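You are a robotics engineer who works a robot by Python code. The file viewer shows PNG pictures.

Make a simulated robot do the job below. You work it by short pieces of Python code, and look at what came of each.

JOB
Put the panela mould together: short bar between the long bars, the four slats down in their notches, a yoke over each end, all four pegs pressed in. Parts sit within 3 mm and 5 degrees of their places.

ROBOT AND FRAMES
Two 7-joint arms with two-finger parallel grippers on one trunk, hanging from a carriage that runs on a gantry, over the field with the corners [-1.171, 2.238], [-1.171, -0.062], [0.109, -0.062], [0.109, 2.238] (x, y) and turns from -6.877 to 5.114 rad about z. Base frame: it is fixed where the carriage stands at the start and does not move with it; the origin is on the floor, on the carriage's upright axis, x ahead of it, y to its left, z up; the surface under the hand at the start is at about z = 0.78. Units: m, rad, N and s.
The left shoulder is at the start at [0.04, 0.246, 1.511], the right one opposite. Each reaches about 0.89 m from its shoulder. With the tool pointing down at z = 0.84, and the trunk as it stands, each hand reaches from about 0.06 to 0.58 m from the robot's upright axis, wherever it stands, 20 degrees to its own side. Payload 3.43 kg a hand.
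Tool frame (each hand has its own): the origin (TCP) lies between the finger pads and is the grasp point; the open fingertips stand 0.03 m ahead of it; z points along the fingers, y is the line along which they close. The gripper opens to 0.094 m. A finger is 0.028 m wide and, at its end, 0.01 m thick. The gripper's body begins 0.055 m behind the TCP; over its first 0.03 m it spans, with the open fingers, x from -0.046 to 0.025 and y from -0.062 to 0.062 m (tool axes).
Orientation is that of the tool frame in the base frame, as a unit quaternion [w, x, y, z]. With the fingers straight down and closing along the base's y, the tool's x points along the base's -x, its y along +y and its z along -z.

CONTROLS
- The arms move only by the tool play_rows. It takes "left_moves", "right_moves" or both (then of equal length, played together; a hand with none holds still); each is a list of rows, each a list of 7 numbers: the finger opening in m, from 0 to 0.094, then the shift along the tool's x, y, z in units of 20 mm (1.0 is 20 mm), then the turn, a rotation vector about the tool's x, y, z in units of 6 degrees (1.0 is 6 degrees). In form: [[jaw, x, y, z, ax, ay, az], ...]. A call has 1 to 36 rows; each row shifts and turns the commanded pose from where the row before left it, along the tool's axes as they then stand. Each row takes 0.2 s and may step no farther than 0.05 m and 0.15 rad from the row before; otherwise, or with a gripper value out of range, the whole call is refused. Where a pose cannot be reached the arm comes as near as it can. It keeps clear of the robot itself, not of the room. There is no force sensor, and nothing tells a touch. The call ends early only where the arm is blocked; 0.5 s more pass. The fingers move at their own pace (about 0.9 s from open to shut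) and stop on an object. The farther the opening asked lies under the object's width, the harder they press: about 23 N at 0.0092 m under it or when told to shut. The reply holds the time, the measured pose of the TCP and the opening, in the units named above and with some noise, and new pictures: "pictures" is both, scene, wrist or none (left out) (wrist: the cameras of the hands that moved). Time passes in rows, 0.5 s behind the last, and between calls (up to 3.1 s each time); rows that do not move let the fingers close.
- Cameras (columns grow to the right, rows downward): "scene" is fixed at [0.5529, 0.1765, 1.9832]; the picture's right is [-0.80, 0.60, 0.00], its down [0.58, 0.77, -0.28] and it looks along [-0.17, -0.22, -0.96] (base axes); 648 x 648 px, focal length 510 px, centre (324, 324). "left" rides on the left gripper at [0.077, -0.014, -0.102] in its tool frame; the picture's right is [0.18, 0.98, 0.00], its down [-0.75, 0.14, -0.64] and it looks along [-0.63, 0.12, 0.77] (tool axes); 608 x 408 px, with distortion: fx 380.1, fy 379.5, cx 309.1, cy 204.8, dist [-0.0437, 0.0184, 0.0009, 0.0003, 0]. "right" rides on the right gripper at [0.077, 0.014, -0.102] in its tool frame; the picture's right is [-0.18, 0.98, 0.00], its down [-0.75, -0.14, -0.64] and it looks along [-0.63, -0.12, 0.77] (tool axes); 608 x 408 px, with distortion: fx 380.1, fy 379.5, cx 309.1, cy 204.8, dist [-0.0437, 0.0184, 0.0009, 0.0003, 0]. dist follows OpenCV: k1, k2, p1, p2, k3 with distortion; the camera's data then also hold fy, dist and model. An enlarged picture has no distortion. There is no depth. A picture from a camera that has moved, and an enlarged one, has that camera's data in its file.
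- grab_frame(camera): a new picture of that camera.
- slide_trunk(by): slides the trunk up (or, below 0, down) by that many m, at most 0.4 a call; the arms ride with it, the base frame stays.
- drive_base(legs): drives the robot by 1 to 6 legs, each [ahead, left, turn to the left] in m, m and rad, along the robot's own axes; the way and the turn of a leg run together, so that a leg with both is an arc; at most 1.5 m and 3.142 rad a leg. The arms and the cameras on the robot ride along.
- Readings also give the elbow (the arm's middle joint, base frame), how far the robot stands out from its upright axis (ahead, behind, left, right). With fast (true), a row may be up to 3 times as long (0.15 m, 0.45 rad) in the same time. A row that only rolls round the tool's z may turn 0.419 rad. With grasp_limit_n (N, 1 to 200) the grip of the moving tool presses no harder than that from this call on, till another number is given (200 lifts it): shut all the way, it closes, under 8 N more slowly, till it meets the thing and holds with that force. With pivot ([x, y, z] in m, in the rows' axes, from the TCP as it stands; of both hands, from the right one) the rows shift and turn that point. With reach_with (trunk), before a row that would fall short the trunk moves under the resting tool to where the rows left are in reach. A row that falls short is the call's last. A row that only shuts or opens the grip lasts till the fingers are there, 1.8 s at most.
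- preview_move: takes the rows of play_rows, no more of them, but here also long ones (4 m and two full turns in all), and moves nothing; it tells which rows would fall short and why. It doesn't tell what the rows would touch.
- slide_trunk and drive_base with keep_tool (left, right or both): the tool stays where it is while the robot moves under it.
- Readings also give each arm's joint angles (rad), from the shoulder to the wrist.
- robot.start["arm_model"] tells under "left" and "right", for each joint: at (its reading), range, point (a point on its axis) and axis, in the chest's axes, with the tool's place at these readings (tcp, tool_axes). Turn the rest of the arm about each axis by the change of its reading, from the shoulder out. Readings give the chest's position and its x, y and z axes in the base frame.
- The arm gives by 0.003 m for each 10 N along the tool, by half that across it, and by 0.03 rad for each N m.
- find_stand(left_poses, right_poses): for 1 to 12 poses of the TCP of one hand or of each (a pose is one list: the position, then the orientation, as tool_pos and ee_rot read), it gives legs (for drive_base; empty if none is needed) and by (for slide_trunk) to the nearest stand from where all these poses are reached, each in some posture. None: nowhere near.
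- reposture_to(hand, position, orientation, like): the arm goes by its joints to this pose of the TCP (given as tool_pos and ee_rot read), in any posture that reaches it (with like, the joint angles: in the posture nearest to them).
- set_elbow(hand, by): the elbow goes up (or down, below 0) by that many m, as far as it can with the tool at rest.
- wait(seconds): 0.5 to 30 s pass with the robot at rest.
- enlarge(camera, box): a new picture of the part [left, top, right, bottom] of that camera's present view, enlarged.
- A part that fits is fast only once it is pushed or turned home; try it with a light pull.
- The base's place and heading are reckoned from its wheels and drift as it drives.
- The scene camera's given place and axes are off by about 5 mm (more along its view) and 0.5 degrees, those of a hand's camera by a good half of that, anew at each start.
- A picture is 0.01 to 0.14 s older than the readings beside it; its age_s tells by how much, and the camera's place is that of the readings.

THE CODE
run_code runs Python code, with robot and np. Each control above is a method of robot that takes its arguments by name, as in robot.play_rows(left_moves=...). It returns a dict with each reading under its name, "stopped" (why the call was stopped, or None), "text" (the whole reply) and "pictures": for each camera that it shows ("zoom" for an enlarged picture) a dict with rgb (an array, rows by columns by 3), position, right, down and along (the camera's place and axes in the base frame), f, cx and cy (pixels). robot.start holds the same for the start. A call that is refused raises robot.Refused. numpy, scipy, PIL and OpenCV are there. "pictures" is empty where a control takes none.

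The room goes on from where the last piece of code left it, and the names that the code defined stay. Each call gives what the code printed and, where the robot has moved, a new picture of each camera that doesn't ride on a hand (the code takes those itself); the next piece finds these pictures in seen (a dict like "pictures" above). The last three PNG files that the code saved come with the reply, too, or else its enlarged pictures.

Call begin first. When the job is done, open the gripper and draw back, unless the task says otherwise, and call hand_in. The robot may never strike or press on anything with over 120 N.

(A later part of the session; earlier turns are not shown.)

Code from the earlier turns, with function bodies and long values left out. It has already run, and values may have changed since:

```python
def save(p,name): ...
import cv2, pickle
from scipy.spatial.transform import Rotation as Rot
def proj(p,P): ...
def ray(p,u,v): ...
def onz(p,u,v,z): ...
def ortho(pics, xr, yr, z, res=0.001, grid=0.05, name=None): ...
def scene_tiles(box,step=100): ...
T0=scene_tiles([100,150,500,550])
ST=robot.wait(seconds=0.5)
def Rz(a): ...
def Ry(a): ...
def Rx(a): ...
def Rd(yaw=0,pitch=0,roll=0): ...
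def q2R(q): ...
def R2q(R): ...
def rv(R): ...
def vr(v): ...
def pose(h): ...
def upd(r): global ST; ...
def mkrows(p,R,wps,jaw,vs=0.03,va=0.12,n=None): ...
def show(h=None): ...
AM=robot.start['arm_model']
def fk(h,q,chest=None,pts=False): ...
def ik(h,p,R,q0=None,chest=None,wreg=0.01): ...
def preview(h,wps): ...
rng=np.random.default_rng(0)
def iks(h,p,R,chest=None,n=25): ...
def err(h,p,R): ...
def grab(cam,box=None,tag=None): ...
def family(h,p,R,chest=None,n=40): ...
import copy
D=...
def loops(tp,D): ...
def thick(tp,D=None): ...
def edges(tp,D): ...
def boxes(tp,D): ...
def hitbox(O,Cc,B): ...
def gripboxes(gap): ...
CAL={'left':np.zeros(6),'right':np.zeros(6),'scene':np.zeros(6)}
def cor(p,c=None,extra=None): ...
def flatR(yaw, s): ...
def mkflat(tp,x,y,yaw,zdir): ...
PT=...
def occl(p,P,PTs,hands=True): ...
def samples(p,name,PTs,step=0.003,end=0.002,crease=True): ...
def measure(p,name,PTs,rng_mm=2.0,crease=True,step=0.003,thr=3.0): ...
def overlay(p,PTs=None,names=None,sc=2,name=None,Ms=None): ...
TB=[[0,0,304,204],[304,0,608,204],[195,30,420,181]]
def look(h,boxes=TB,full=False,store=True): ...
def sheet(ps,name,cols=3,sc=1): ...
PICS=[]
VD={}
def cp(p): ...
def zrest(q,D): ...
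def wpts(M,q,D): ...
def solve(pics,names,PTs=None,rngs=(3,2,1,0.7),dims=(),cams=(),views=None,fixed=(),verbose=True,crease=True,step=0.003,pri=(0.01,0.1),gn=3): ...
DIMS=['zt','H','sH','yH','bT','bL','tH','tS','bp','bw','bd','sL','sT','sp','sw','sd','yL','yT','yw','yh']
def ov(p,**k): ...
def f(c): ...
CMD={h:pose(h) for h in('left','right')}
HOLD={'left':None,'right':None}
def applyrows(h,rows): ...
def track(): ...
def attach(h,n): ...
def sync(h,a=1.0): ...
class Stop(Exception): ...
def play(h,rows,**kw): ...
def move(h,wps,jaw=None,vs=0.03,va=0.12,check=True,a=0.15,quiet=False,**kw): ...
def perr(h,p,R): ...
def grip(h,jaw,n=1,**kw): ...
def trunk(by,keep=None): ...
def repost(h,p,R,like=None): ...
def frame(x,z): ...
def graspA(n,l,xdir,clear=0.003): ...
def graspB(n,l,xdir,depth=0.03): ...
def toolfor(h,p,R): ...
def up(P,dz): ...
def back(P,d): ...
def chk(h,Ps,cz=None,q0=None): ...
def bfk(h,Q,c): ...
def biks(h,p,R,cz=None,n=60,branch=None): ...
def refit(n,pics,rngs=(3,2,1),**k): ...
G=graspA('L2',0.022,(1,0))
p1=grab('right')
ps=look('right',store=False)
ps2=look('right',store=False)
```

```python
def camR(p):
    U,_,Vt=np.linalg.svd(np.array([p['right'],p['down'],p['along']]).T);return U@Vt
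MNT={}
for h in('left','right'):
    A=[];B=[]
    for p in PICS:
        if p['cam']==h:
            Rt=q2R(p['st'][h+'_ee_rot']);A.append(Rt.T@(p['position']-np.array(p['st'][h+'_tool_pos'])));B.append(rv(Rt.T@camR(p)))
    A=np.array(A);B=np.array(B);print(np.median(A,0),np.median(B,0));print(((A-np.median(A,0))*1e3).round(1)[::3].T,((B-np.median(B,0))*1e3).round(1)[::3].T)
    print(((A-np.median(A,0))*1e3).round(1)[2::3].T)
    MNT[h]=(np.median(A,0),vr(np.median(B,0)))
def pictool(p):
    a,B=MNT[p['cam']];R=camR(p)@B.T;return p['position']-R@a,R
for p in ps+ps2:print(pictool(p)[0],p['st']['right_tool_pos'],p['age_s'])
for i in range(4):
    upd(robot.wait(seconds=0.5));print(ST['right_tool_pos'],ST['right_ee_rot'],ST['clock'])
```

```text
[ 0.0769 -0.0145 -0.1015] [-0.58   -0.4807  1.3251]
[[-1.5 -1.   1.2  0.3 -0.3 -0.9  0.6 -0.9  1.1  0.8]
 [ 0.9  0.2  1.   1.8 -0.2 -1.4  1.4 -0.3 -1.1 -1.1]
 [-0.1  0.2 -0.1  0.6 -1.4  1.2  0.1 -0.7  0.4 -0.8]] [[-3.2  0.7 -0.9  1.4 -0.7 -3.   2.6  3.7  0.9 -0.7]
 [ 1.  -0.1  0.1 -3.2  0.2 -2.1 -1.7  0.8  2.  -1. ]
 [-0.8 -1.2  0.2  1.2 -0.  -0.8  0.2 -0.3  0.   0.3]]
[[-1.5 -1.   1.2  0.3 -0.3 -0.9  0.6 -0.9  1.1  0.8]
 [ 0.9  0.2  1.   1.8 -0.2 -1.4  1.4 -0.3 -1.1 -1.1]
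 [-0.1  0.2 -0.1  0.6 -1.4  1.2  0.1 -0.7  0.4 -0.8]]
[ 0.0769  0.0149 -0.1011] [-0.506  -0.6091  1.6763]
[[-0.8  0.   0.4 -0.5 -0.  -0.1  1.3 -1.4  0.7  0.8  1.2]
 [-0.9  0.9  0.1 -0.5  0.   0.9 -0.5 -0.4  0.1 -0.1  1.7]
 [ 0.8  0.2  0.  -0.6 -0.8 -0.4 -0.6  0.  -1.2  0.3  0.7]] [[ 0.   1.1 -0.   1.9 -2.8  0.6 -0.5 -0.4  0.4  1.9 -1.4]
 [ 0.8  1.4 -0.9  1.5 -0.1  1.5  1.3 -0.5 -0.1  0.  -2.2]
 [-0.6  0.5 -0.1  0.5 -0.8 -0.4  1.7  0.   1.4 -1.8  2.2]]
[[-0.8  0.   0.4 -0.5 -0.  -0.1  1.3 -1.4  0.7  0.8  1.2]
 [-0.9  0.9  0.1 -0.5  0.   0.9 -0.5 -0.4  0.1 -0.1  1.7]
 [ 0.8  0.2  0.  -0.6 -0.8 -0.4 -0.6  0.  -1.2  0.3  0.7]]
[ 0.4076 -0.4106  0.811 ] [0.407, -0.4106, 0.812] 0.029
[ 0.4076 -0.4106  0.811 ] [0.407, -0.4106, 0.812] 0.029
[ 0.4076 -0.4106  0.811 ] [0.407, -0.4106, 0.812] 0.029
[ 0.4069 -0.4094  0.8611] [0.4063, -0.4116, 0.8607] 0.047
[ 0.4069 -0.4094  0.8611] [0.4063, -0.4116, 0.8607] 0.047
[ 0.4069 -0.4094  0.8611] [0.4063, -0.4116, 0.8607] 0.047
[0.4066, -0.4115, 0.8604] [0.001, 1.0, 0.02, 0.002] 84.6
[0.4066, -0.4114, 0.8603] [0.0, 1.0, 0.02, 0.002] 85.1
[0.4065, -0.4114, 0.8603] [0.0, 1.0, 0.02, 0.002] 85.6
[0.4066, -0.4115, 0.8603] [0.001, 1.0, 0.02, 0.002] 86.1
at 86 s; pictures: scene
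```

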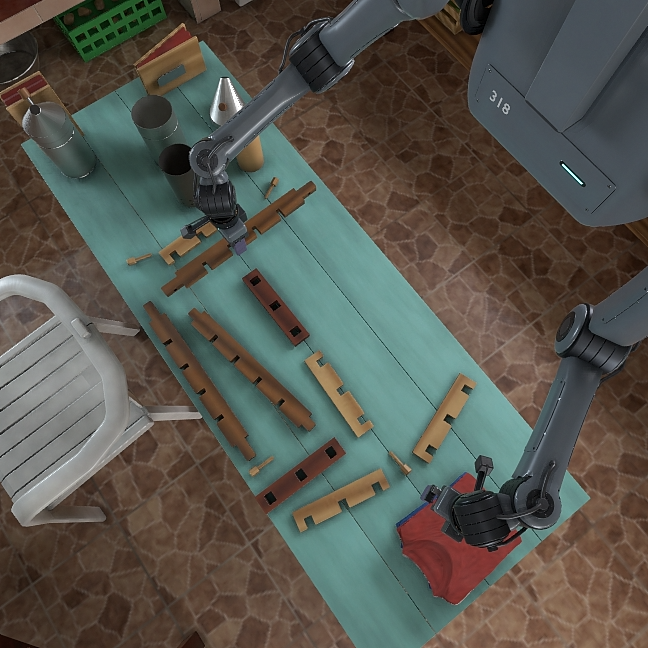

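```python
h='left';P0=(np.array([0.42,0.15,0.89]),Rd(-10))
move(h,P0,a=0)
LOG=[]
def truth(ps,names):
    v=ps[0]['vid'];VD[v]=np.zeros(6)
    solve(ps,names,rngs=(3,1.5,0.8),views=(0.01,0.05),fixed=names,verbose=False)
    q=cp(ps[0]);c=CAL[q['cam']];Rc=camR(q)@vr(c[3:]).T;pc=q['position']-Rc@c[:3]
    a,B=MNT[q['cam']];R=Rc@B.T;return pc-R@a,R
offs=[(0,0,0),(0.5,0,0),(1,0,0),(1.5,0,0),(2,0,0),(1,0,0),(0,0,0),(0,1,0),(0,2,0),(0,1,0),(0,0,0),(0,0,-1),(0,0,-2),(0,0,-1),(0,0,0),(10,0,0),(0,0,0),(0,10,0),(0,0,0),(0,0,10),(0,0,0)]
for o in offs:
    move(h,(P0[0]+np.array(o)*1e-3,P0[1]),a=0,check=False)
    ps=look(h,TB[:2],store=False);T=truth(ps,['sA','sC','Y2','S']);C=pictool(ps[0]);Rg=pose(h)
    f=lambda A:np.r_[(A[0]-CMD[h][0])*1e3,rv(A[1]@CMD[h][1].T)*1e3].round(1)
    LOG.append([f(T),f(C),f(Rg)]);print(o,'true',f(T),'cam',f(C),'read',f(Rg))
L=np.array(LOG);print('true-cmd',L[:,0].std(0),'true-cam',(L[:,0]-L[:,1]).std(0),'true-read',(L[:,0]-L[:,2]).std(0))
```

```text
(0, 0, 0) true [1.4 0.6 0.1 1.9 0.  2.9] cam [ 1.4  1.2 -0.3  3.2  1.3  3.9] read [ 1.3  0.8 -1.1  2.2  1.8  2.3]
(0.5, 0, 0) true [ 1.4  0.1 -0.   1.5  0.1 -5.9] cam [ 1.  -0.1 -0.8  0.8  0.1 -6.8] read [ 1.   0.9  1.   4.2  1.6 -5.7]
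(1, 0, 0) true [ 0.9  0.2 -0.   1.6  0.2 -6.1] cam [ 0.4  0.  -0.8  1.   0.2 -6.9] read [ 0.4  1.1  1.   4.2  1.6 -5.7]
(1.5, 0, 0) true [ 0.5  0.3  0.1  1.9  0.1 -5.8] cam [ 0.   0.2 -0.7  1.1  0.1 -6.6] read [ 0.   1.1  1.   4.2  1.6 -5.7]
(2, 0, 0) true [ 0.4  1.2  0.   1.7  0.5 -5.8] cam [ 1.3  1.2 -0.2  1.5  1.7 -6.4] read [-1.   1.9 -0.1  4.2  1.6 -5.7]
(1, 0, 0) true [ 0.8  0.7  0.   1.8  0.3 -5.9] cam [ 0.9  1.6 -1.   2.1  1.9 -7. ] read [ 0.6 -0.3 -0.4  4.2  1.6 -5.7]
(0, 0, 0) true [ 0.1  0.4 -1.1  1.6  0.5 -6. ] cam [-0.   0.3 -1.3  1.8  0.7 -6.4] read [-0.9  0.  -0.9  4.2  1.6 -5.7]
(0, 1, 0) true [ 0.2  1.1 -0.9  1.5  0.6 -5.7] cam [-0.6  1.6 -1.4  2.   1.4 -5.6] read [-0.6  2.3 -0.7  4.2  1.6 -5.7]
(0, 2, 0) true [ 0.5  1.  -1.   1.5  1.  -5.9] cam [-0.   1.5 -1.5  1.1 -0.2 -6.1] read [ 0.7  1.5 -1.   4.2  1.6 -5.7]
(0, 1, 0) true [ 0.6  0.7 -1.2  1.7  0.7 -6. ] cam [-0.6  0.6 -1.   0.   1.4 -7.8] read [-0.8  0.7 -0.1  4.2  1.6 -5.7]
(0, 0, 0) true [ 0.6  1.8 -1.1  1.7  0.6 -5.9] cam [-0.6  1.7 -0.9  0.1  1.3 -7.6] read [-0.8  1.8 -0.1  4.2  1.6 -5.7]
(0, 0, -1) true [ 0.6  1.8 -0.1  1.7  0.5 -5.8] cam [-0.6  1.7  0.1  0.   1.3 -7.7] read [-0.7  1.8  1.   4.2  1.6 -5.7]
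(0, 0, -2) true [ 0.7  1.3 -0.7  2.   1.2 -5.9] cam [ 0.8  1.8  0.   1.5  1.7 -7.2] read [ 0.8  1.8 -0.8  4.2  1.6 -5.7]
(0, 0, -1) true [ 1.   1.5 -0.4  1.8  0.2 -5.7] cam [ 1.   1.8 -1.   1.   0.5 -5.3] read [ 0.6  2.1  0.4  4.2  1.6 -5.7]
(0, 0, 0) true [ 0.9  1.6 -0.3  2.   0.3 -5.6] cam [ 2.3  1.6 -0.6  1.7  1.1 -6.1] read [ 0.6  1.6  0.   4.2  1.6 -5.7]
(10, 0, 0) true [ 0.4  0.8 -0.9  1.9  1.8 -5.8] cam [ 0.1 -0.1 -1.2  1.6  2.4 -6.7] read [-1.1  0.6 -2.2  4.3  3.6 -5.7]
(0, 0, 0) true [ 1.1  0.7 -0.5  1.7  0.  -5.9] cam [-0.1  0.2 -1.2  1.9  0.1 -6.3] read [ 1.1  0.1 -0.1  4.2  1.6 -5.7]
(0, 10, 0) true [ 1.1  1.1 -0.3  0.5  1.4 -6.2] cam [ 0.6  1.7 -0.2 -0.9  1.9 -5.7] read [ 0.   0.6  0.8  2.2  1.8 -5.7]
(0, 0, 0) true [ 0.4  1.9 -0.6  2.3  0.9 -5.8] cam [ 0.2  1.3 -1.1  2.3  0.8 -6.2] read [ 0.   2.6 -0.6  4.2  1.6 -5.7]
(0, 0, 10) true [ 0.4  1.4 -0.9  1.7  0.3 -6.1] cam [ 0.1  2.1 -1.2  0.7 -1.6 -6. ] read [ 0.   0.3 -0.3  4.2  1.6 -5.7]
(0, 0, 0) true [ 0.4  1.1 -0.8  1.8  1.1 -5.6] cam [ 1.2  0.7 -0.8  1.6  1.2 -7.2] read [ 0.   2.  -1.6  4.2  1.6 -5.7]
true-cmd [0.3549 0.5249 0.4391 0.3287 0.4774 1.8738] true-cam [0.6806 0.4624 0.4162 0.7474 0.7661 0.7673] true-read [0.5284 0.6354 0.7276 0.5107 0.4165 0.2233]
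at 98 s; pictures: scene, 300_zoom.png, 302_zoom.png, 303_zoom.png
```

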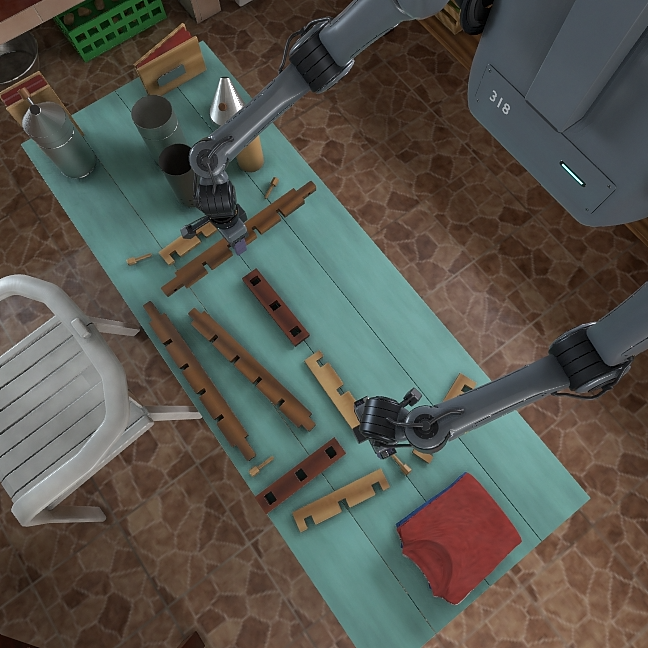

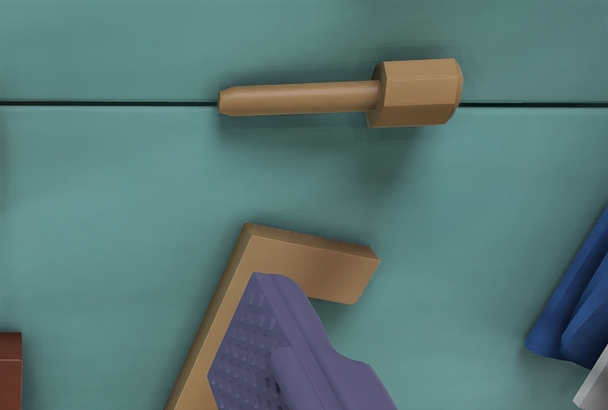

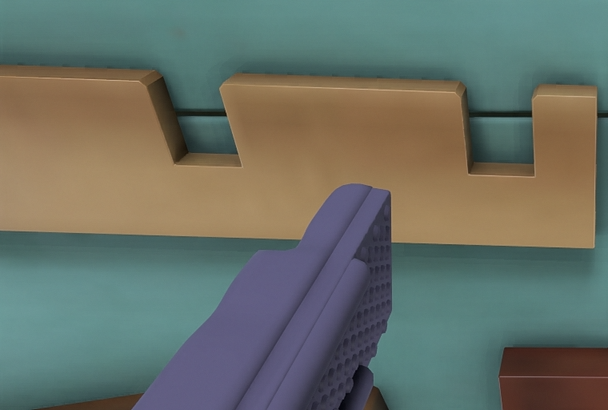

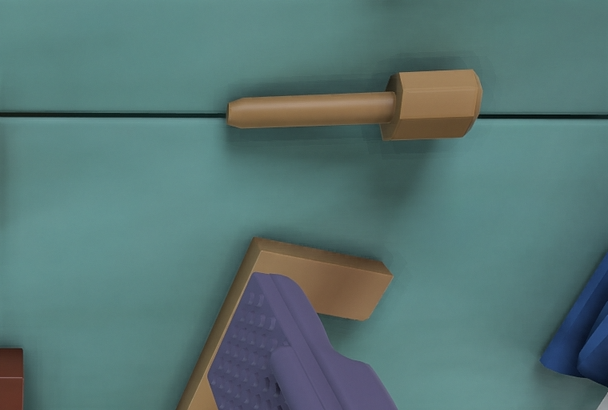

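```python
MNT['left']=(np.array([0.0769,-0.0143,-0.1017]),MNT['left'][1]);MNT['right']=(np.array([0.0769,0.0143,-0.1017]),MNT['right'][1])
CMD['left']=(CMD['left'][0]+np.array([0.0004,0.0011,-0.0005]),vr([0.0017,0.001,-0.0015])@CMD['left'][1])
def attach(h,n,ps=None):
    p,R=pictool(ps[0]) if ps else est(h);HOLD[h]=(n,R.T@(PT[n]['p']-p),R.T@PT[n]['R'])
    print('hold',h,n,(HOLD[h][1]*1e3).round(2),(HOLD[h][2]).round(4).tolist())
def est(h):
    p,R=pose(h);pc=CMD[h][0]
    return (0.35*p+0.65*pc if np.linalg.norm(p-pc)<0.003 else p),R
def track():
    for h in HOLD:
        if HOLD[h]:
            n,pr,Rr=HOLD[h];p,R=est(h);PT[n]['p']=p+R@pr;PT[n]['R']=R@Rr;PT[n]['mode']='free'
def trunk(by,keep=None):
    z0=ST['chest position'][2]
    r=upd(robot.slide_trunk(by=float(by),**({'keep_tool':keep} if keep else {})));dz=ST['chest position'][2]-z0
    for h in CMD:
        if keep not in(h,'both'):CMD[h]=(CMD[h][0]+[0,0,dz],CMD[h][1])
        print(h,'read-cmd',(pose(h)[0]-CMD[h][0])*1e3);sync(h,0.4 if err(h,*CMD[h])[0]<0.003 else 1)
    track();print('trunk',ST['chest position'],r['text'].split('clock')[0])
move.__defaults__=(None,0.03,0.12,True,0.07,False)
attach('right','L2',ps2)
move('left',[([0.42,0.2,0.95],Rd(-10)),([0.38,0.36,0.99],Rd(-65))],jaw=0.045)
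def HO(h,z=0.935,x=0.42,l=0.022,ph=25):
    s=1 if h=='right' else -1;zd=np.array([np.cos(np.radians(ph)),s*np.sin(np.radians(ph)),0]);xd=np.cross(zd,[0,0,s*1.])
    pc=np.array([x,0,z])+xd*l-zd*0.024
    return (pc,Rd(s*(90+ph))),(pc,frame(xd,zd))
A1,A2=HO('right');print(A1,A2)
move('right',[([0.407,-0.40,0.93],Rd(182)),([0.41,-0.15,0.94],Rd(175)),A1],va=0.09);show('right')
move('right',A2,va=0.09);show('right');print(PT['L2'])
save(grab('right'),'a.png')
```

```text
hold right L2 [-21.17  -2.6   23.08] [[-1.0, 0.0074, -0.0036], [0.0036, -0.0014, -1.0], [-0.0074, -1.0, 0.0013]]
(array([ 0.4075, -0.0301,  0.935 ]), array([[ 0.4226, -0.9063,  0.    ],
       [-0.9063, -0.4226,  0.    ],
       [ 0.    ,  0.    , -1.    ]])) (array([ 0.4075, -0.0301,  0.935 ]), array([[ 0.4226,  0.    ,  0.9063],
       [-0.9063,  0.    ,  0.4226],
       [ 0.    , -1.    ,  0.    ]]))
right [ 0.408  -0.0309  0.9355] x [ 0.425 -0.905  0.   ] z [ 0. -0. -1.] gap 0.0445 q [0.154, -0.026, -0.466, 1.36, -0.621, -1.492, -0.925] elb [0.1192, -0.2227, 1.1831] chest z 1.5108
right [ 0.4065 -0.0302  0.9353] x [ 0.423 -0.906 -0.003] z [ 0.906  0.423 -0.   ] gap 0.0445 q [0.054, 0.206, -1.197, 0.998, 0.866, 0.442, -0.932] elb [0.0691, -0.288, 1.1768] chest z 1.5111
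{'tp': 'long', 'p': array([ 0.4192, -0.0012,  0.9378]), 'R': array([[-0.4293, -0.9032,  0.0013],
       [ 0.9032, -0.4293,  0.0011],
       [-0.0005,  0.0017,  1.    ]]), 'mode': 'free'}
at 110 s; pictures: scene, a.png
```

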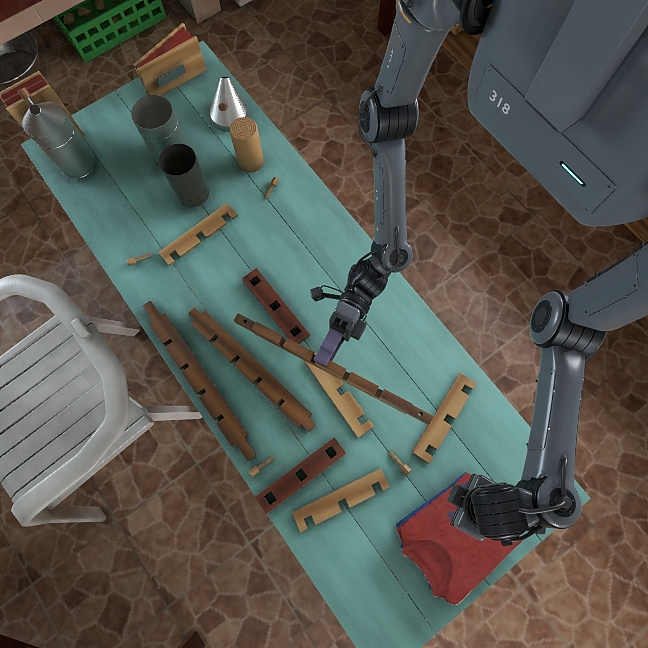

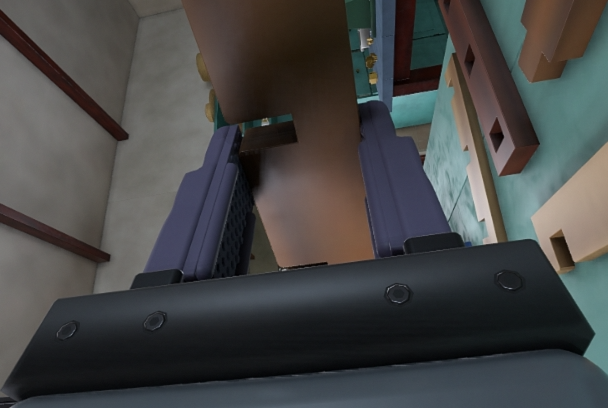

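```python
def inhand(h,boxes=TB,rngs=(2,1,0.6),extra=(),ps=None):
    ps=ps or look(h,boxes,store=False);n,pr,Rr=HOLD[h];p,R=pictool(ps[0]);PT[n].update(p=p+R@pr,R=R@Rr,mode='free')
    refit(n,ps+list(extra),rngs=rngs,pri=(0.002,0.01));attach(h,n,ps);track();return ps
HOLD['right']=('L2',np.array([-0.022,0,0.0245]),HOLD['right'][2]);track()
GB=graspB('L2',0.030,(0,1,0));print(GB)
move('left',[([0.40,0.15,1.0],GB[1]),back(GB,0.05)],jaw=0.045);show('left')
ps=look('left',store=False,full=True);refit('L2',ps[1:])
z=grab('scene',[260,260,440,440])
sheet([ov(ps[0]),ov(ps[3]),ov(z)],'a.png',3,0.9)
```

```text
(array([0.4072, 0.0273, 0.9577]), array([[-0.4293,  0.9032, -0.0013],
       [ 0.9032,  0.4293, -0.0011],
       [-0.0005, -0.0017, -1.    ]]))
left [0.4055 0.0271 1.0075] x [-0.425  0.905 -0.002] z [ 0.002 -0.001 -1.   ] gap 0.0455 q [0.093, -0.154, -0.298, 1.553, -0.805, -1.735, -0.023] elb [0.1007, 0.1846, 1.18] chest z 1.5109
L2 [0.4162 0.0004 0.9474] yaw 113.42 tilt X -9.77 Y -2.73 n 110 mad 0.03 sd [ 0.41  0.58  1.85 35.15 20.97  5.2 ]
  shift mm [-3.81  0.28 12.3 ]
at 113 s; pictures: scene, a.png
```

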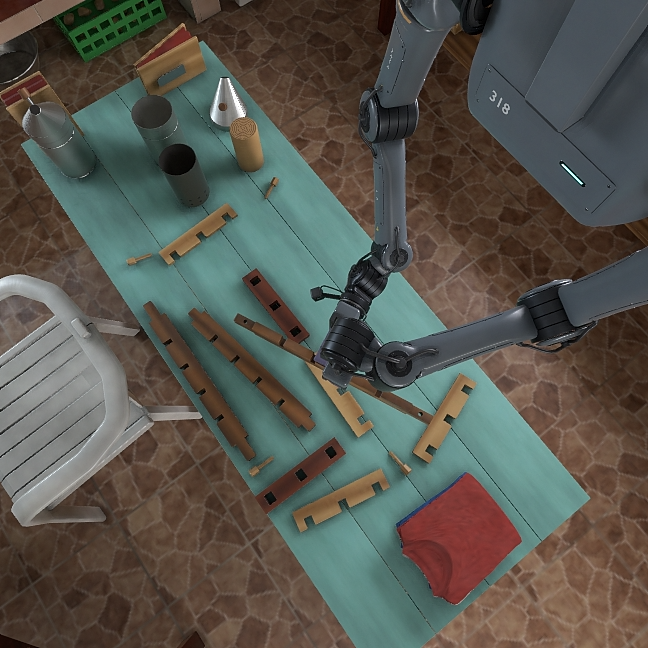

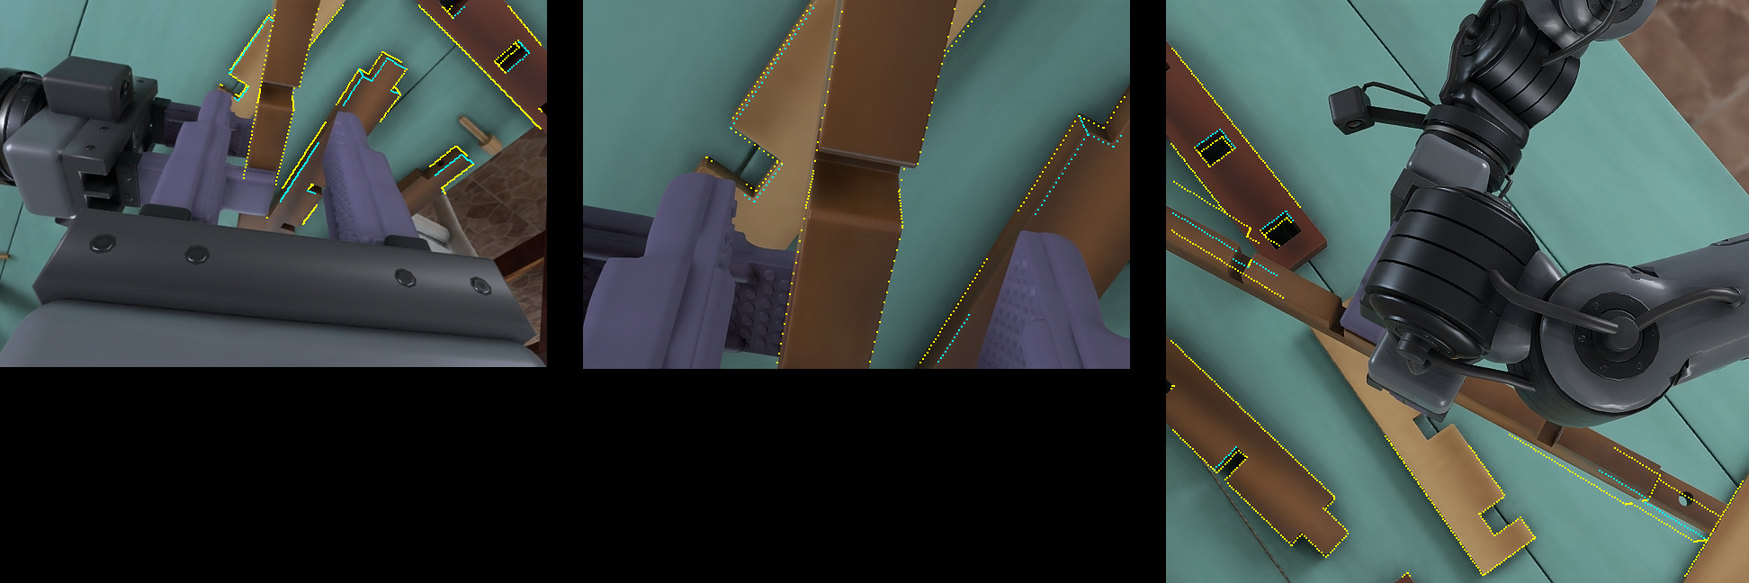

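```python
D['r']=0.0005
_samples0=samples
def samples(p,name,PTs,step=0.003,end=0.002,crease=True):
    S=_samples0(p,name,PTs,step,end,crease);q=PTs[name];e=edges(q['tp'],D)[S['ei']]
    V=(p['position']-S['P'])@q['R'];n1,n2=e[:,2],e[:,3];c1=np.abs((V*n1).sum(1))[:,None];c2=np.abs((V*n2).sum(1))[:,None]
    m=np.where(S['sil'][:,None],n1*c2+n2*c1,n1+n2);m/=np.maximum(np.linalg.norm(m,axis=1),1e-9)[:,None]
    S['o']=m-n1-n2;S['P']=S['P']+(S['o']*D['r'])@q['R'].T;S['uv']=proj(p,S['P']);return S
def wpts(M,q,D):
    e=edges(q['tp'],D)[M['ei']];s=M['s'][:,None];p=q['p'].copy();p[2]=zrest(q,D)
    return (e[:,0]*(1-s)+e[:,1]*s+M['o']*D['r'])@q['R'].T+p
def solve(pics,names,PTs=None,rngs=(3,2,1,0.7),dims=(),cams=(),views=None,fixed=(),verbose=True,crease=True,step=0.003,pri=(0.005,0.03),gn=3,pris=None):
    PTs=PT if PTs is None else PTs
    idx={};n=0;prs=[];pris=pris or {}
    def add(k,s):
        nonlocal n;idx[k]=slice(n,n+len(s));n+=len(s);prs.extend(s)
    for nm in names:
        a,b=pris.get(nm,pri)
        if nm not in fixed:add(nm,[a]*3+[b]*3 if PTs[nm]['mode']=='free' else [a]*2+[b])
    for d in dims:add('d'+d,[0.003])
    for c in cams:add('c'+c,[0.006]*3+[0.012]*3)
    vids=sorted({p['vid'] for p in pics if p.get('vid') is not None}) if views else []
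    for v in vids:add(v,[views[0]]*3+[views[1]]*3);VD.setdefault(v,np.zeros(6))
    prs=np.array(prs);X=np.zeros(n)
    for c in cams:X[idx['c'+c]]=CAL[c]
    for v in vids:X[idx[v]]=VD[v]
    for rg in rngs:
        Ms=[]
        for p in pics:
            q=cp(p)
            for nm in names:
                M=measure(q,nm,PTs,rg,crease,step)
                if M is not None:M['pic']=p;Ms.append(M)
        for it in range(gn):
            Hh=np.diag(1/prs**2);g=X/prs**2;allr={}
            for M in Ms:
                p=M['pic'];q=cp(p);pt=PTs[M['name']];P=wpts(M,pt,D);uv=proj(q,P)
                r=((uv-M['m'])*M['n']).sum(1)*M['scale']
                G=np.stack([((proj(q,P+e*1e-5)-uv)*M['n']).sum(1)*M['scale']/1e-5 for e in np.eye(3)],1)
                J=np.zeros((len(r),n))
                if M['name'] in idx:
                    Jr=np.cross(P-pt['p'],G);J[:,idx[M['name']]]=np.c_[G,Jr] if pt['mode']=='free' else np.c_[G[:,:2],Jr[:,2]]
                for d in dims:
                    D2=dict(D);D2[d]+=1e-5;J[:,idx['d'+d]]=((wpts(M,pt,D2)-P)*G).sum(1)[:,None]/1e-5
                Rc=np.array([q['right'],q['down'],q['along']]).T;Jc=-np.c_[G@Rc,np.cross(P-q['position'],G)@Rc]
                if 'c'+p['cam'] in idx:J[:,idx['c'+p['cam']]]=Jc
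                if p.get('vid') in idx:J[:,idx[p['vid']]]=Jc
                sg=np.sqrt((0.7*M['scale'])**2+0.00012**2+(rg*1.2e-4)**2)
                w=1/(1+(r/sg)**2)/sg**2/6*np.where(M['sil'],1,0.4)*np.minimum(1,M['str']/10)
                Hh+=J.T@(J*w[:,None]);g+=J.T@(w*r);M['r']=r
                allr.setdefault(M['name'],[]).append(r)
            dx=-np.linalg.solve(Hh,g);X+=dx
            for d in dims:D[d]+=dx[idx['d'+d]][0]
            for c in cams:CAL[c]=CAL[c]+dx[idx['c'+c]]
            for v in vids:VD[v]=VD[v]+dx[idx[v]]
            for nm in names:
                q=PTs[nm]
                if nm in idx:
                    x=dx[idx[nm]]
                    if q['mode']=='free':q['p']=q['p']+x[:3];q['R']=vr(x[3:])@q['R']
                    else:q['p']=q['p']+np.r_[x[:2],0];q['R']=vr([0,0,x[2]])@q['R']
                q['p'][2]=zrest(q,D)
    sd=np.sqrt(np.diag(np.linalg.inv(Hh)))
    if verbose:
        for nm in names:
            q=PTs[nm];r=np.concatenate(allr.get(nm,[np.zeros(1)]))
            print(nm,q['p'].round(4),'yaw %.2f'%np.degrees(np.arctan2(q['R'][1,0],q['R'][0,0])),'tilt X %.2f Y %.2f'%tuple(np.degrees(np.arcsin(q['R'][2,:2]))) if q['mode']=='free' else '','n',len(r),'mad %.2f'%(np.median(np.abs(r))*1e3),'sd',(sd[idx[nm]]*1e3).round(2) if nm in idx else '')
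        if dims:print({d:float(round(D[d]*1e3,2)) for d in dims})
        for c in cams:print(c,CAL[c]*1e3,(sd[idx['c'+c]]*1e3).round(2))
    return Ms
keepL2=copy.deepcopy(PT['L2'])
PT['L2']=dict(tp='long',p=np.array([0.3853,-0.4114,0.7868]),R=flatR(-177.48,1),mode='flat')
solve(T0+PICS,list(PT),rngs=(1.0,0.7,0.7),dims=DIMS+['tL','r'],cams=['left','right','scene'],views=(0.00055,0.0009),pri=(0.02,0.1))
track()
psr=inhand('right')
solve(ps[1:]+[z]+psr,['L2'],rngs=(2,1,0.7),views=(0.0006,0.001),pri=(0.002,0.01))
sheet([ov(ps[3]),ov(psr[2]),ov(z)],'a.png',3,0.9)
```

```text
L1 [ 0.6674 -0.194   0.7865] yaw 89.86  n 790 mad 0.06 sd [0.3  0.3  0.88]
L2 [ 0.3853 -0.4115  0.7865] yaw -177.48  n 1235 mad 0.05 sd [0.34 0.37 0.98]
S [ 0.5535 -0.1391  0.7865] yaw 99.98  n 2715 mad 0.06 sd [0.2  0.2  0.86]
sA [0.4209 0.0343 0.7826] yaw 88.15  n 3399 mad 0.03 sd [0.16 0.16 0.87]
sB [0.2569 0.2273 0.7826] yaw 19.44  n 298 mad 0.04 sd [0.33 0.33 1.23]
sC [0.5597 0.2282 0.7826] yaw -11.39  n 820 mad 0.05 sd [0.3  0.32 1.09]
sD [ 0.4609 -0.5126  0.7826] yaw 3.63  n 544 mad 0.04 sd [0.42 0.47 1.33]
Y1 [ 0.4169 -0.2285  0.7864] yaw 91.36  n 2230 mad 0.05 sd [0.2  0.22 0.92]
Y2 [0.6    0.132  0.7864] yaw 179.47  n 1437 mad 0.06 sd [0.26 0.27 0.98]
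{'zt': 777.83, 'H': 44.93, 'sH': 44.91, 'yH': 44.78, 'bT': 17.32, 'bL': 364.96, 'tH': 22.95, 'tS': 23.89, 'bp': 75.03, 'bw': 10.82, 'bd': 22.64, 'sL': 219.95, 'sT': 9.44, 'sp': 83.04, 'sw': 18.91, 'sd': 22.69, 'yL': 219.78, 'yT': 17.18, 'yw': 19.26, 'yh': 23.86, 'tL': 47.97, 'r': 0.07}
left [-1.0227  0.4929 -3.5949  3.2703  0.6772  3.7108] [0.25 0.54 0.59 0.88 0.82 0.73]
right [ 1.8622 -0.5944  0.375   1.8068 -2.0956  5.0676] [0.22 0.52 0.58 0.76 0.78 0.72]
scene [-4.9934 -3.5426  3.7814  8.2192 -8.8475 -5.9936] [1.17 1.05 1.15 0.82 0.95 0.83]
L2 [0.4184 0.001  0.936 ] yaw 115.39 tilt X 0.03 Y -0.09 n 83 mad 0.02 sd [0.4  0.37 0.29 6.4  8.44 6.26]
  shift mm [-0.11  0.03  0.53]
hold right L2 [-22.08  -0.53  24.42] [[-1.0, 0.0075, -0.0029], [0.0029, -0.001, -1.0], [-0.0075, -1.0, 0.001]]
L2 [ 0.4194 -0.001   0.9359] yaw 114.91 tilt X 0.07 Y -0.66 n 300 mad 0.08 sd [0.17 0.24 0.57 4.7  4.04 1.07]
at 113 s; pictures: a.png
```

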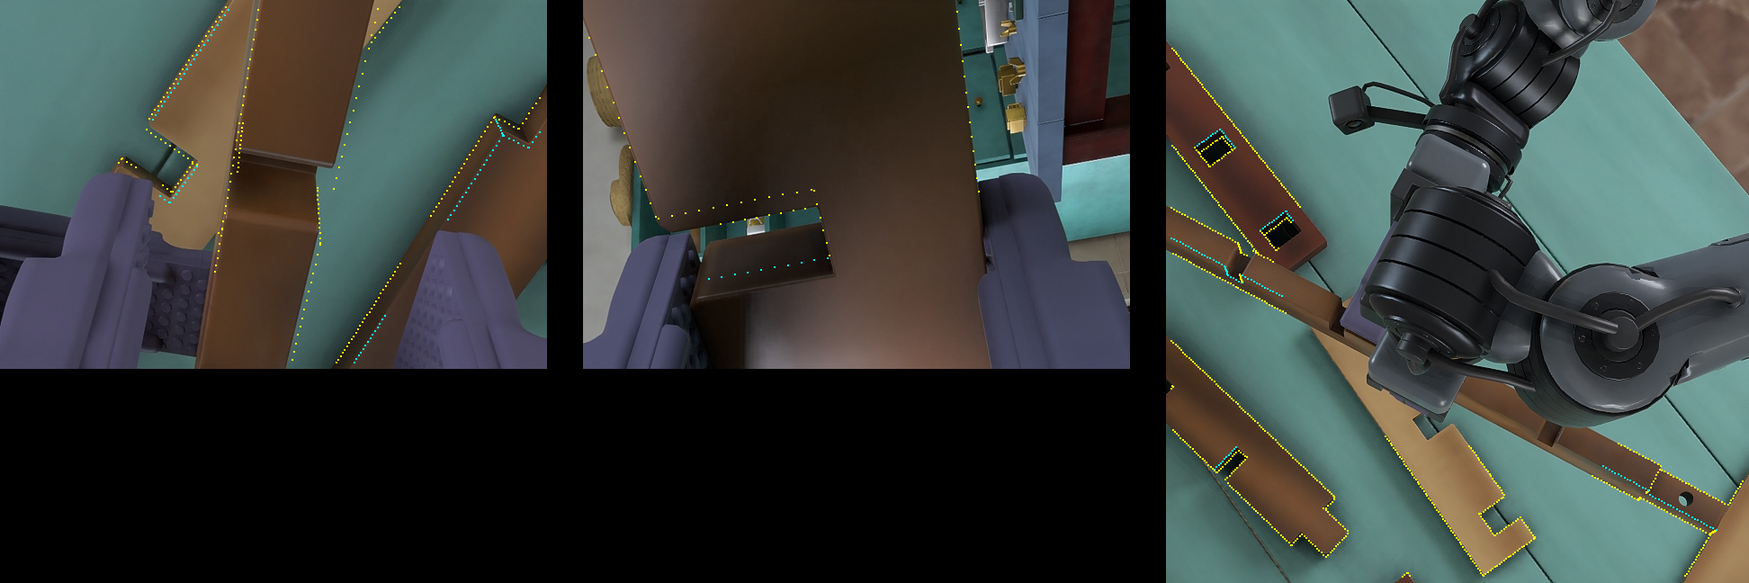

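```python
a=grab('left',[260,60,362,128]);b=grab('right',[230,95,332,163]);c=grab('scene',[380,380,440,440]);d=grab('scene',[225,295,285,355])
sheet([a,b,c,d],'a.png',2,1.2)
```

```text
at 113 s; pictures: a.png
```

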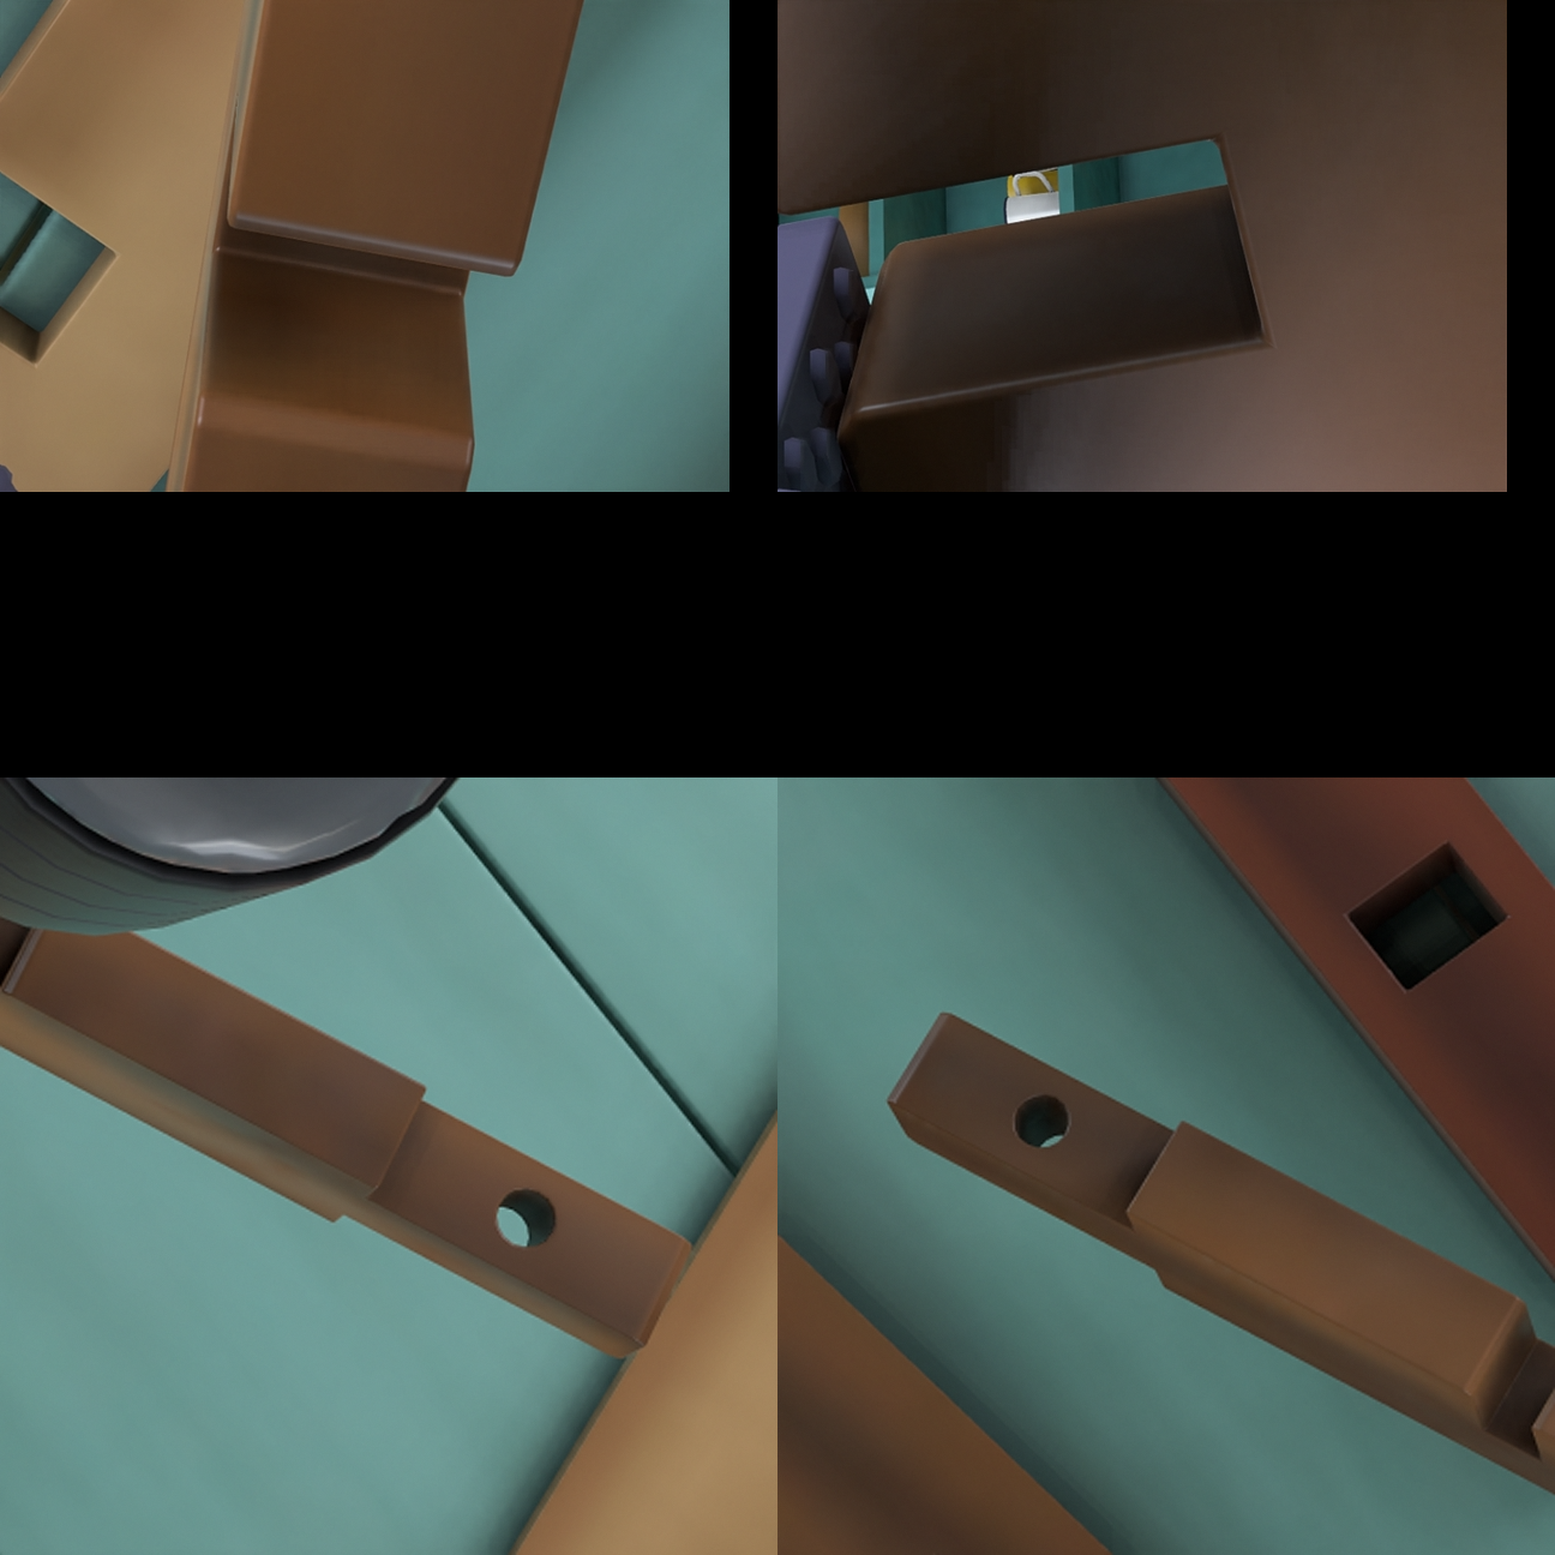

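```python
import itertools
def gimg(p):
    if '_g' not in p:
        im=p['rgb'].astype(np.float32);im=np.dstack([im/np.sqrt(3),(im[...,0]-im[...,1])*1.2]);im=cv2.GaussianBlur(im,(0,0),1.5)
        gx=cv2.Sobel(im,cv2.CV_32F,1,0)/8;gy=cv2.Sobel(im,cv2.CV_32F,0,1)/8
        p['_g']=np.dstack([(gx*gx).sum(2),(gx*gy).sum(2),(gy*gy).sum(2)]).astype(np.float32)
    return p['_g']
def score(pics,n,offs):
    tot=np.zeros(len(offs));cnt=0
    for p in pics:
        q=cp(p);S=samples(q,n,PT,step=0.003)
        if len(S['ei'])==0:continue
        g=gimg(p);uv=proj(q,S['P'][None]+offs[:,None]);h,w=g.shape[:2]
        u=np.clip(uv[...,0].astype(int),0,w-1);v=np.clip(uv[...,1].astype(int),0,h-1);G=g[v,u];nx,ny=-S['t'][:,1],S['t'][:,0]
        m=np.sqrt(np.maximum(0,G[...,0]*nx*nx+2*G[...,1]*nx*ny+G[...,2]*ny*ny))
        tot+=(np.sqrt(np.minimum(m,15))*np.where(S['sil'],1,0.5)).sum(1);cnt+=len(nx)
    return tot/max(cnt,1)
def coarse(pics,n,rg=(4,4,0),st=0.3,axes=None):
    A=PT[n]['R'] if axes is None else axes
    offs=np.array(list(itertools.product(*[np.arange(-r,r+1e-6,st) if r>0 else [0] for r in rg])))*1e-3@A.T
    s=score(pics,n,offs);k=s.argmax();PT[n]['p']=PT[n]['p']+offs[k];print('coarse',n,(offs[k]*1e3).round(1),'score %.2f med %.2f'%(s[k],np.median(s)))
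track();print(PT['L2']['p'])
VD[ps[0]['vid']]=np.zeros(6)
coarse(ps[1:],'L2',(4,4,0));refit('L2',ps[1:],rngs=(0.7,0.5),pri=(0.001,0.005))
sheet([ov(ps[3]),ov(ps[1]),ov(z)],'a.png',3,0.9)
```

```text
[0.4199 0.0002 0.9357]
Traceback (most recent call last):
  File "code27", line 25, in <module>
    coarse(ps[1:],'L2',(4,4,0));refit('L2',ps[1:],rngs=(0.7,0.5),pri=(0.001,0.005))
    ~~~~~~^^^^^^^^^^^^^^^^^^^^^
  File "code27", line 22, in coarse
    s=score(pics,n,offs);k=s.argmax();PT[n]['p']=PT[n]['p']+offs[k];print('coarse',n,(offs[k]*1e3).round(1),'score %.2f med %.2f'%(s[k],np.median(s)))
  File "code27", line 14, in score
    g=gimg(p);uv=proj(q,S['P'][None]+offs[:,None]);h,w=g.shape[:2]
  File "code27", line 6, in gimg
    gx=cv2.Sobel(im,cv2.CV_32F,1,0)/8;gy=cv2.Sobel(im,cv2.CV_32F,0,1)/8
       ~~~~~~~~~^^^^^^^^^^^^^^^^^^^
cv2.error: OpenCV(4.12.0) /io/opencv/modules/imgproc/src/filter.simd.hpp:3096: error: (-213:The function/feature is not implemented) Unsupported combination of buffer format (=30), and destination format (=29) in function 'getLinearColumnFilter'
at 113 s; pictures: none, as the robot has not moved
```

```python
def gimg(p):
    if '_g' not in p:
        im=p['rgb'].astype(np.float32);im=np.dstack([im/np.sqrt(3),(im[...,0]-im[...,1])*1.2]).astype(np.float32);im=cv2.GaussianBlur(im,(0,0),1.5)
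        gx=cv2.Sobel(im,cv2.CV_32F,1,0)/8;gy=cv2.Sobel(im,cv2.CV_32F,0,1)/8
        p['_g']=np.dstack([(gx*gx).sum(2),(gx*gy).sum(2),(gy*gy).sum(2)]).astype(np.float32)
    return p['_g']
coarse(ps[1:],'L2',(4,4,0));refit('L2',ps[1:],rngs=(0.7,0.5),pri=(0.001,0.005))
sheet([ov(ps[3]),ov(ps[1]),ov(z)],'a.png',3,0.9)
```

```text
coarse L2 [-2.3  0.1  0. ] score 2.91 med 0.84
L2 [0.4172 0.0005 0.9355] yaw 115.08 tilt X 0.05 Y -0.07 n 114 mad 0.08 sd [0.3  0.46 0.79 4.67 3.41 2.34]
  shift mm [-0.48  0.14 -0.19]
at 113 s; pictures: a.png
```

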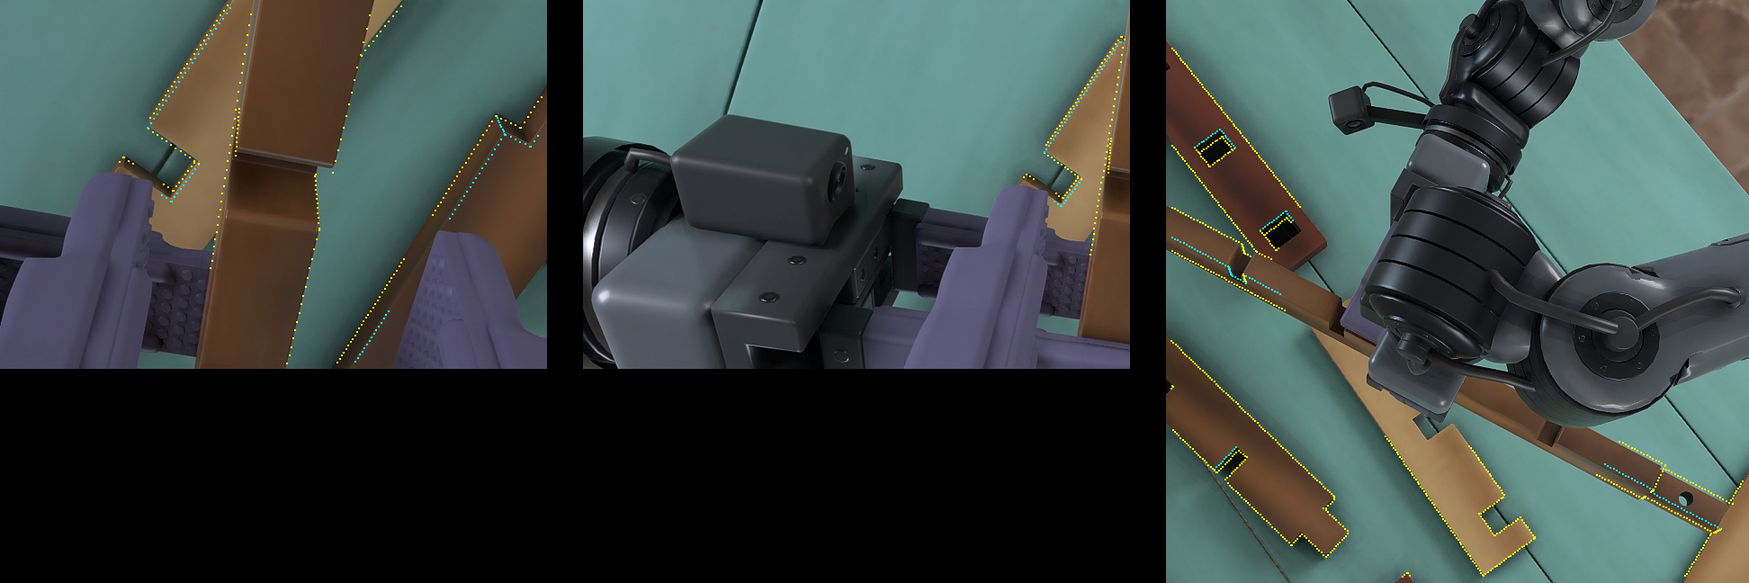

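```python
GB=graspB('L2',0.030,(0,1,0));P_L2=copy.deepcopy(PT['L2'])
move('left',GB,vs=0.012);print(perr('left',*GB))
print(grip('left',0.0));print(perr('left',*GB),perr('right',*CMD['right']))
if 0.014<ST['left_finger_gap']<0.02:
    HOLD['right']=None;PT['L2']=P_L2;attach('left','L2')
    grip('right',0.066)
    move('right',back(CMD['right'],0.06),vs=0.02)
    psl=look('left',store=False);coarse(psl,'L2',(3,3,0));attach('left','L2',psl);inhand('left',ps=psl)
    pr=grab('right');z=grab('scene',[220,260,440,480])
    sheet([ov(psl[2]),ov(pr),ov(z)],'a.png',3,0.9)
```

```text
(array([-0.5397,  0.8918, -1.0117]), array([-9.6687, -1.1131, -0.2719]))
0.0222
(array([-0.1397,  0.6918, -1.2117]), array([-0.3158,  2.4157, -0.266 ])) (array([-1.173 , -0.2101,  0.279 ]), array([2.522 , 1.5115, 0.0275]))
at 116 s; pictures: scene
```

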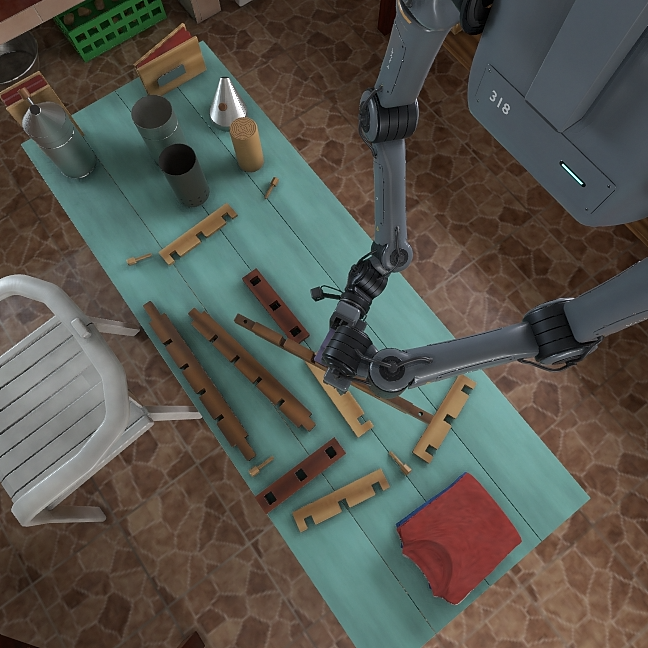

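```python
upd(robot.wait(seconds=1));show()
a=grab('left',[200,60,420,230]);b=grab('right',[200,60,460,250])
sheet([a,b],'a.png',2,1.2)
```

```text
left [0.4043 0.0282 0.9568] x [-0.424  0.906  0.002] z [-0.002  0.001 -1.   ] gap 0.0222 q [0.138, -0.058, -0.412, 1.414, -0.754, -1.566, 0.037] elb [0.1171, 0.2159, 1.1799] chest z 1.5109
right [ 0.4062 -0.0303  0.9353] x [ 0.424 -0.905 -0.003] z [0.905 0.424 0.002] gap 0.0445 q [0.054, 0.208, -1.199, 1.002, 0.866, 0.44, -0.934] elb [0.0675, -0.2892, 1.177] chest z 1.5109
at 117 s; pictures: scene, a.png
```

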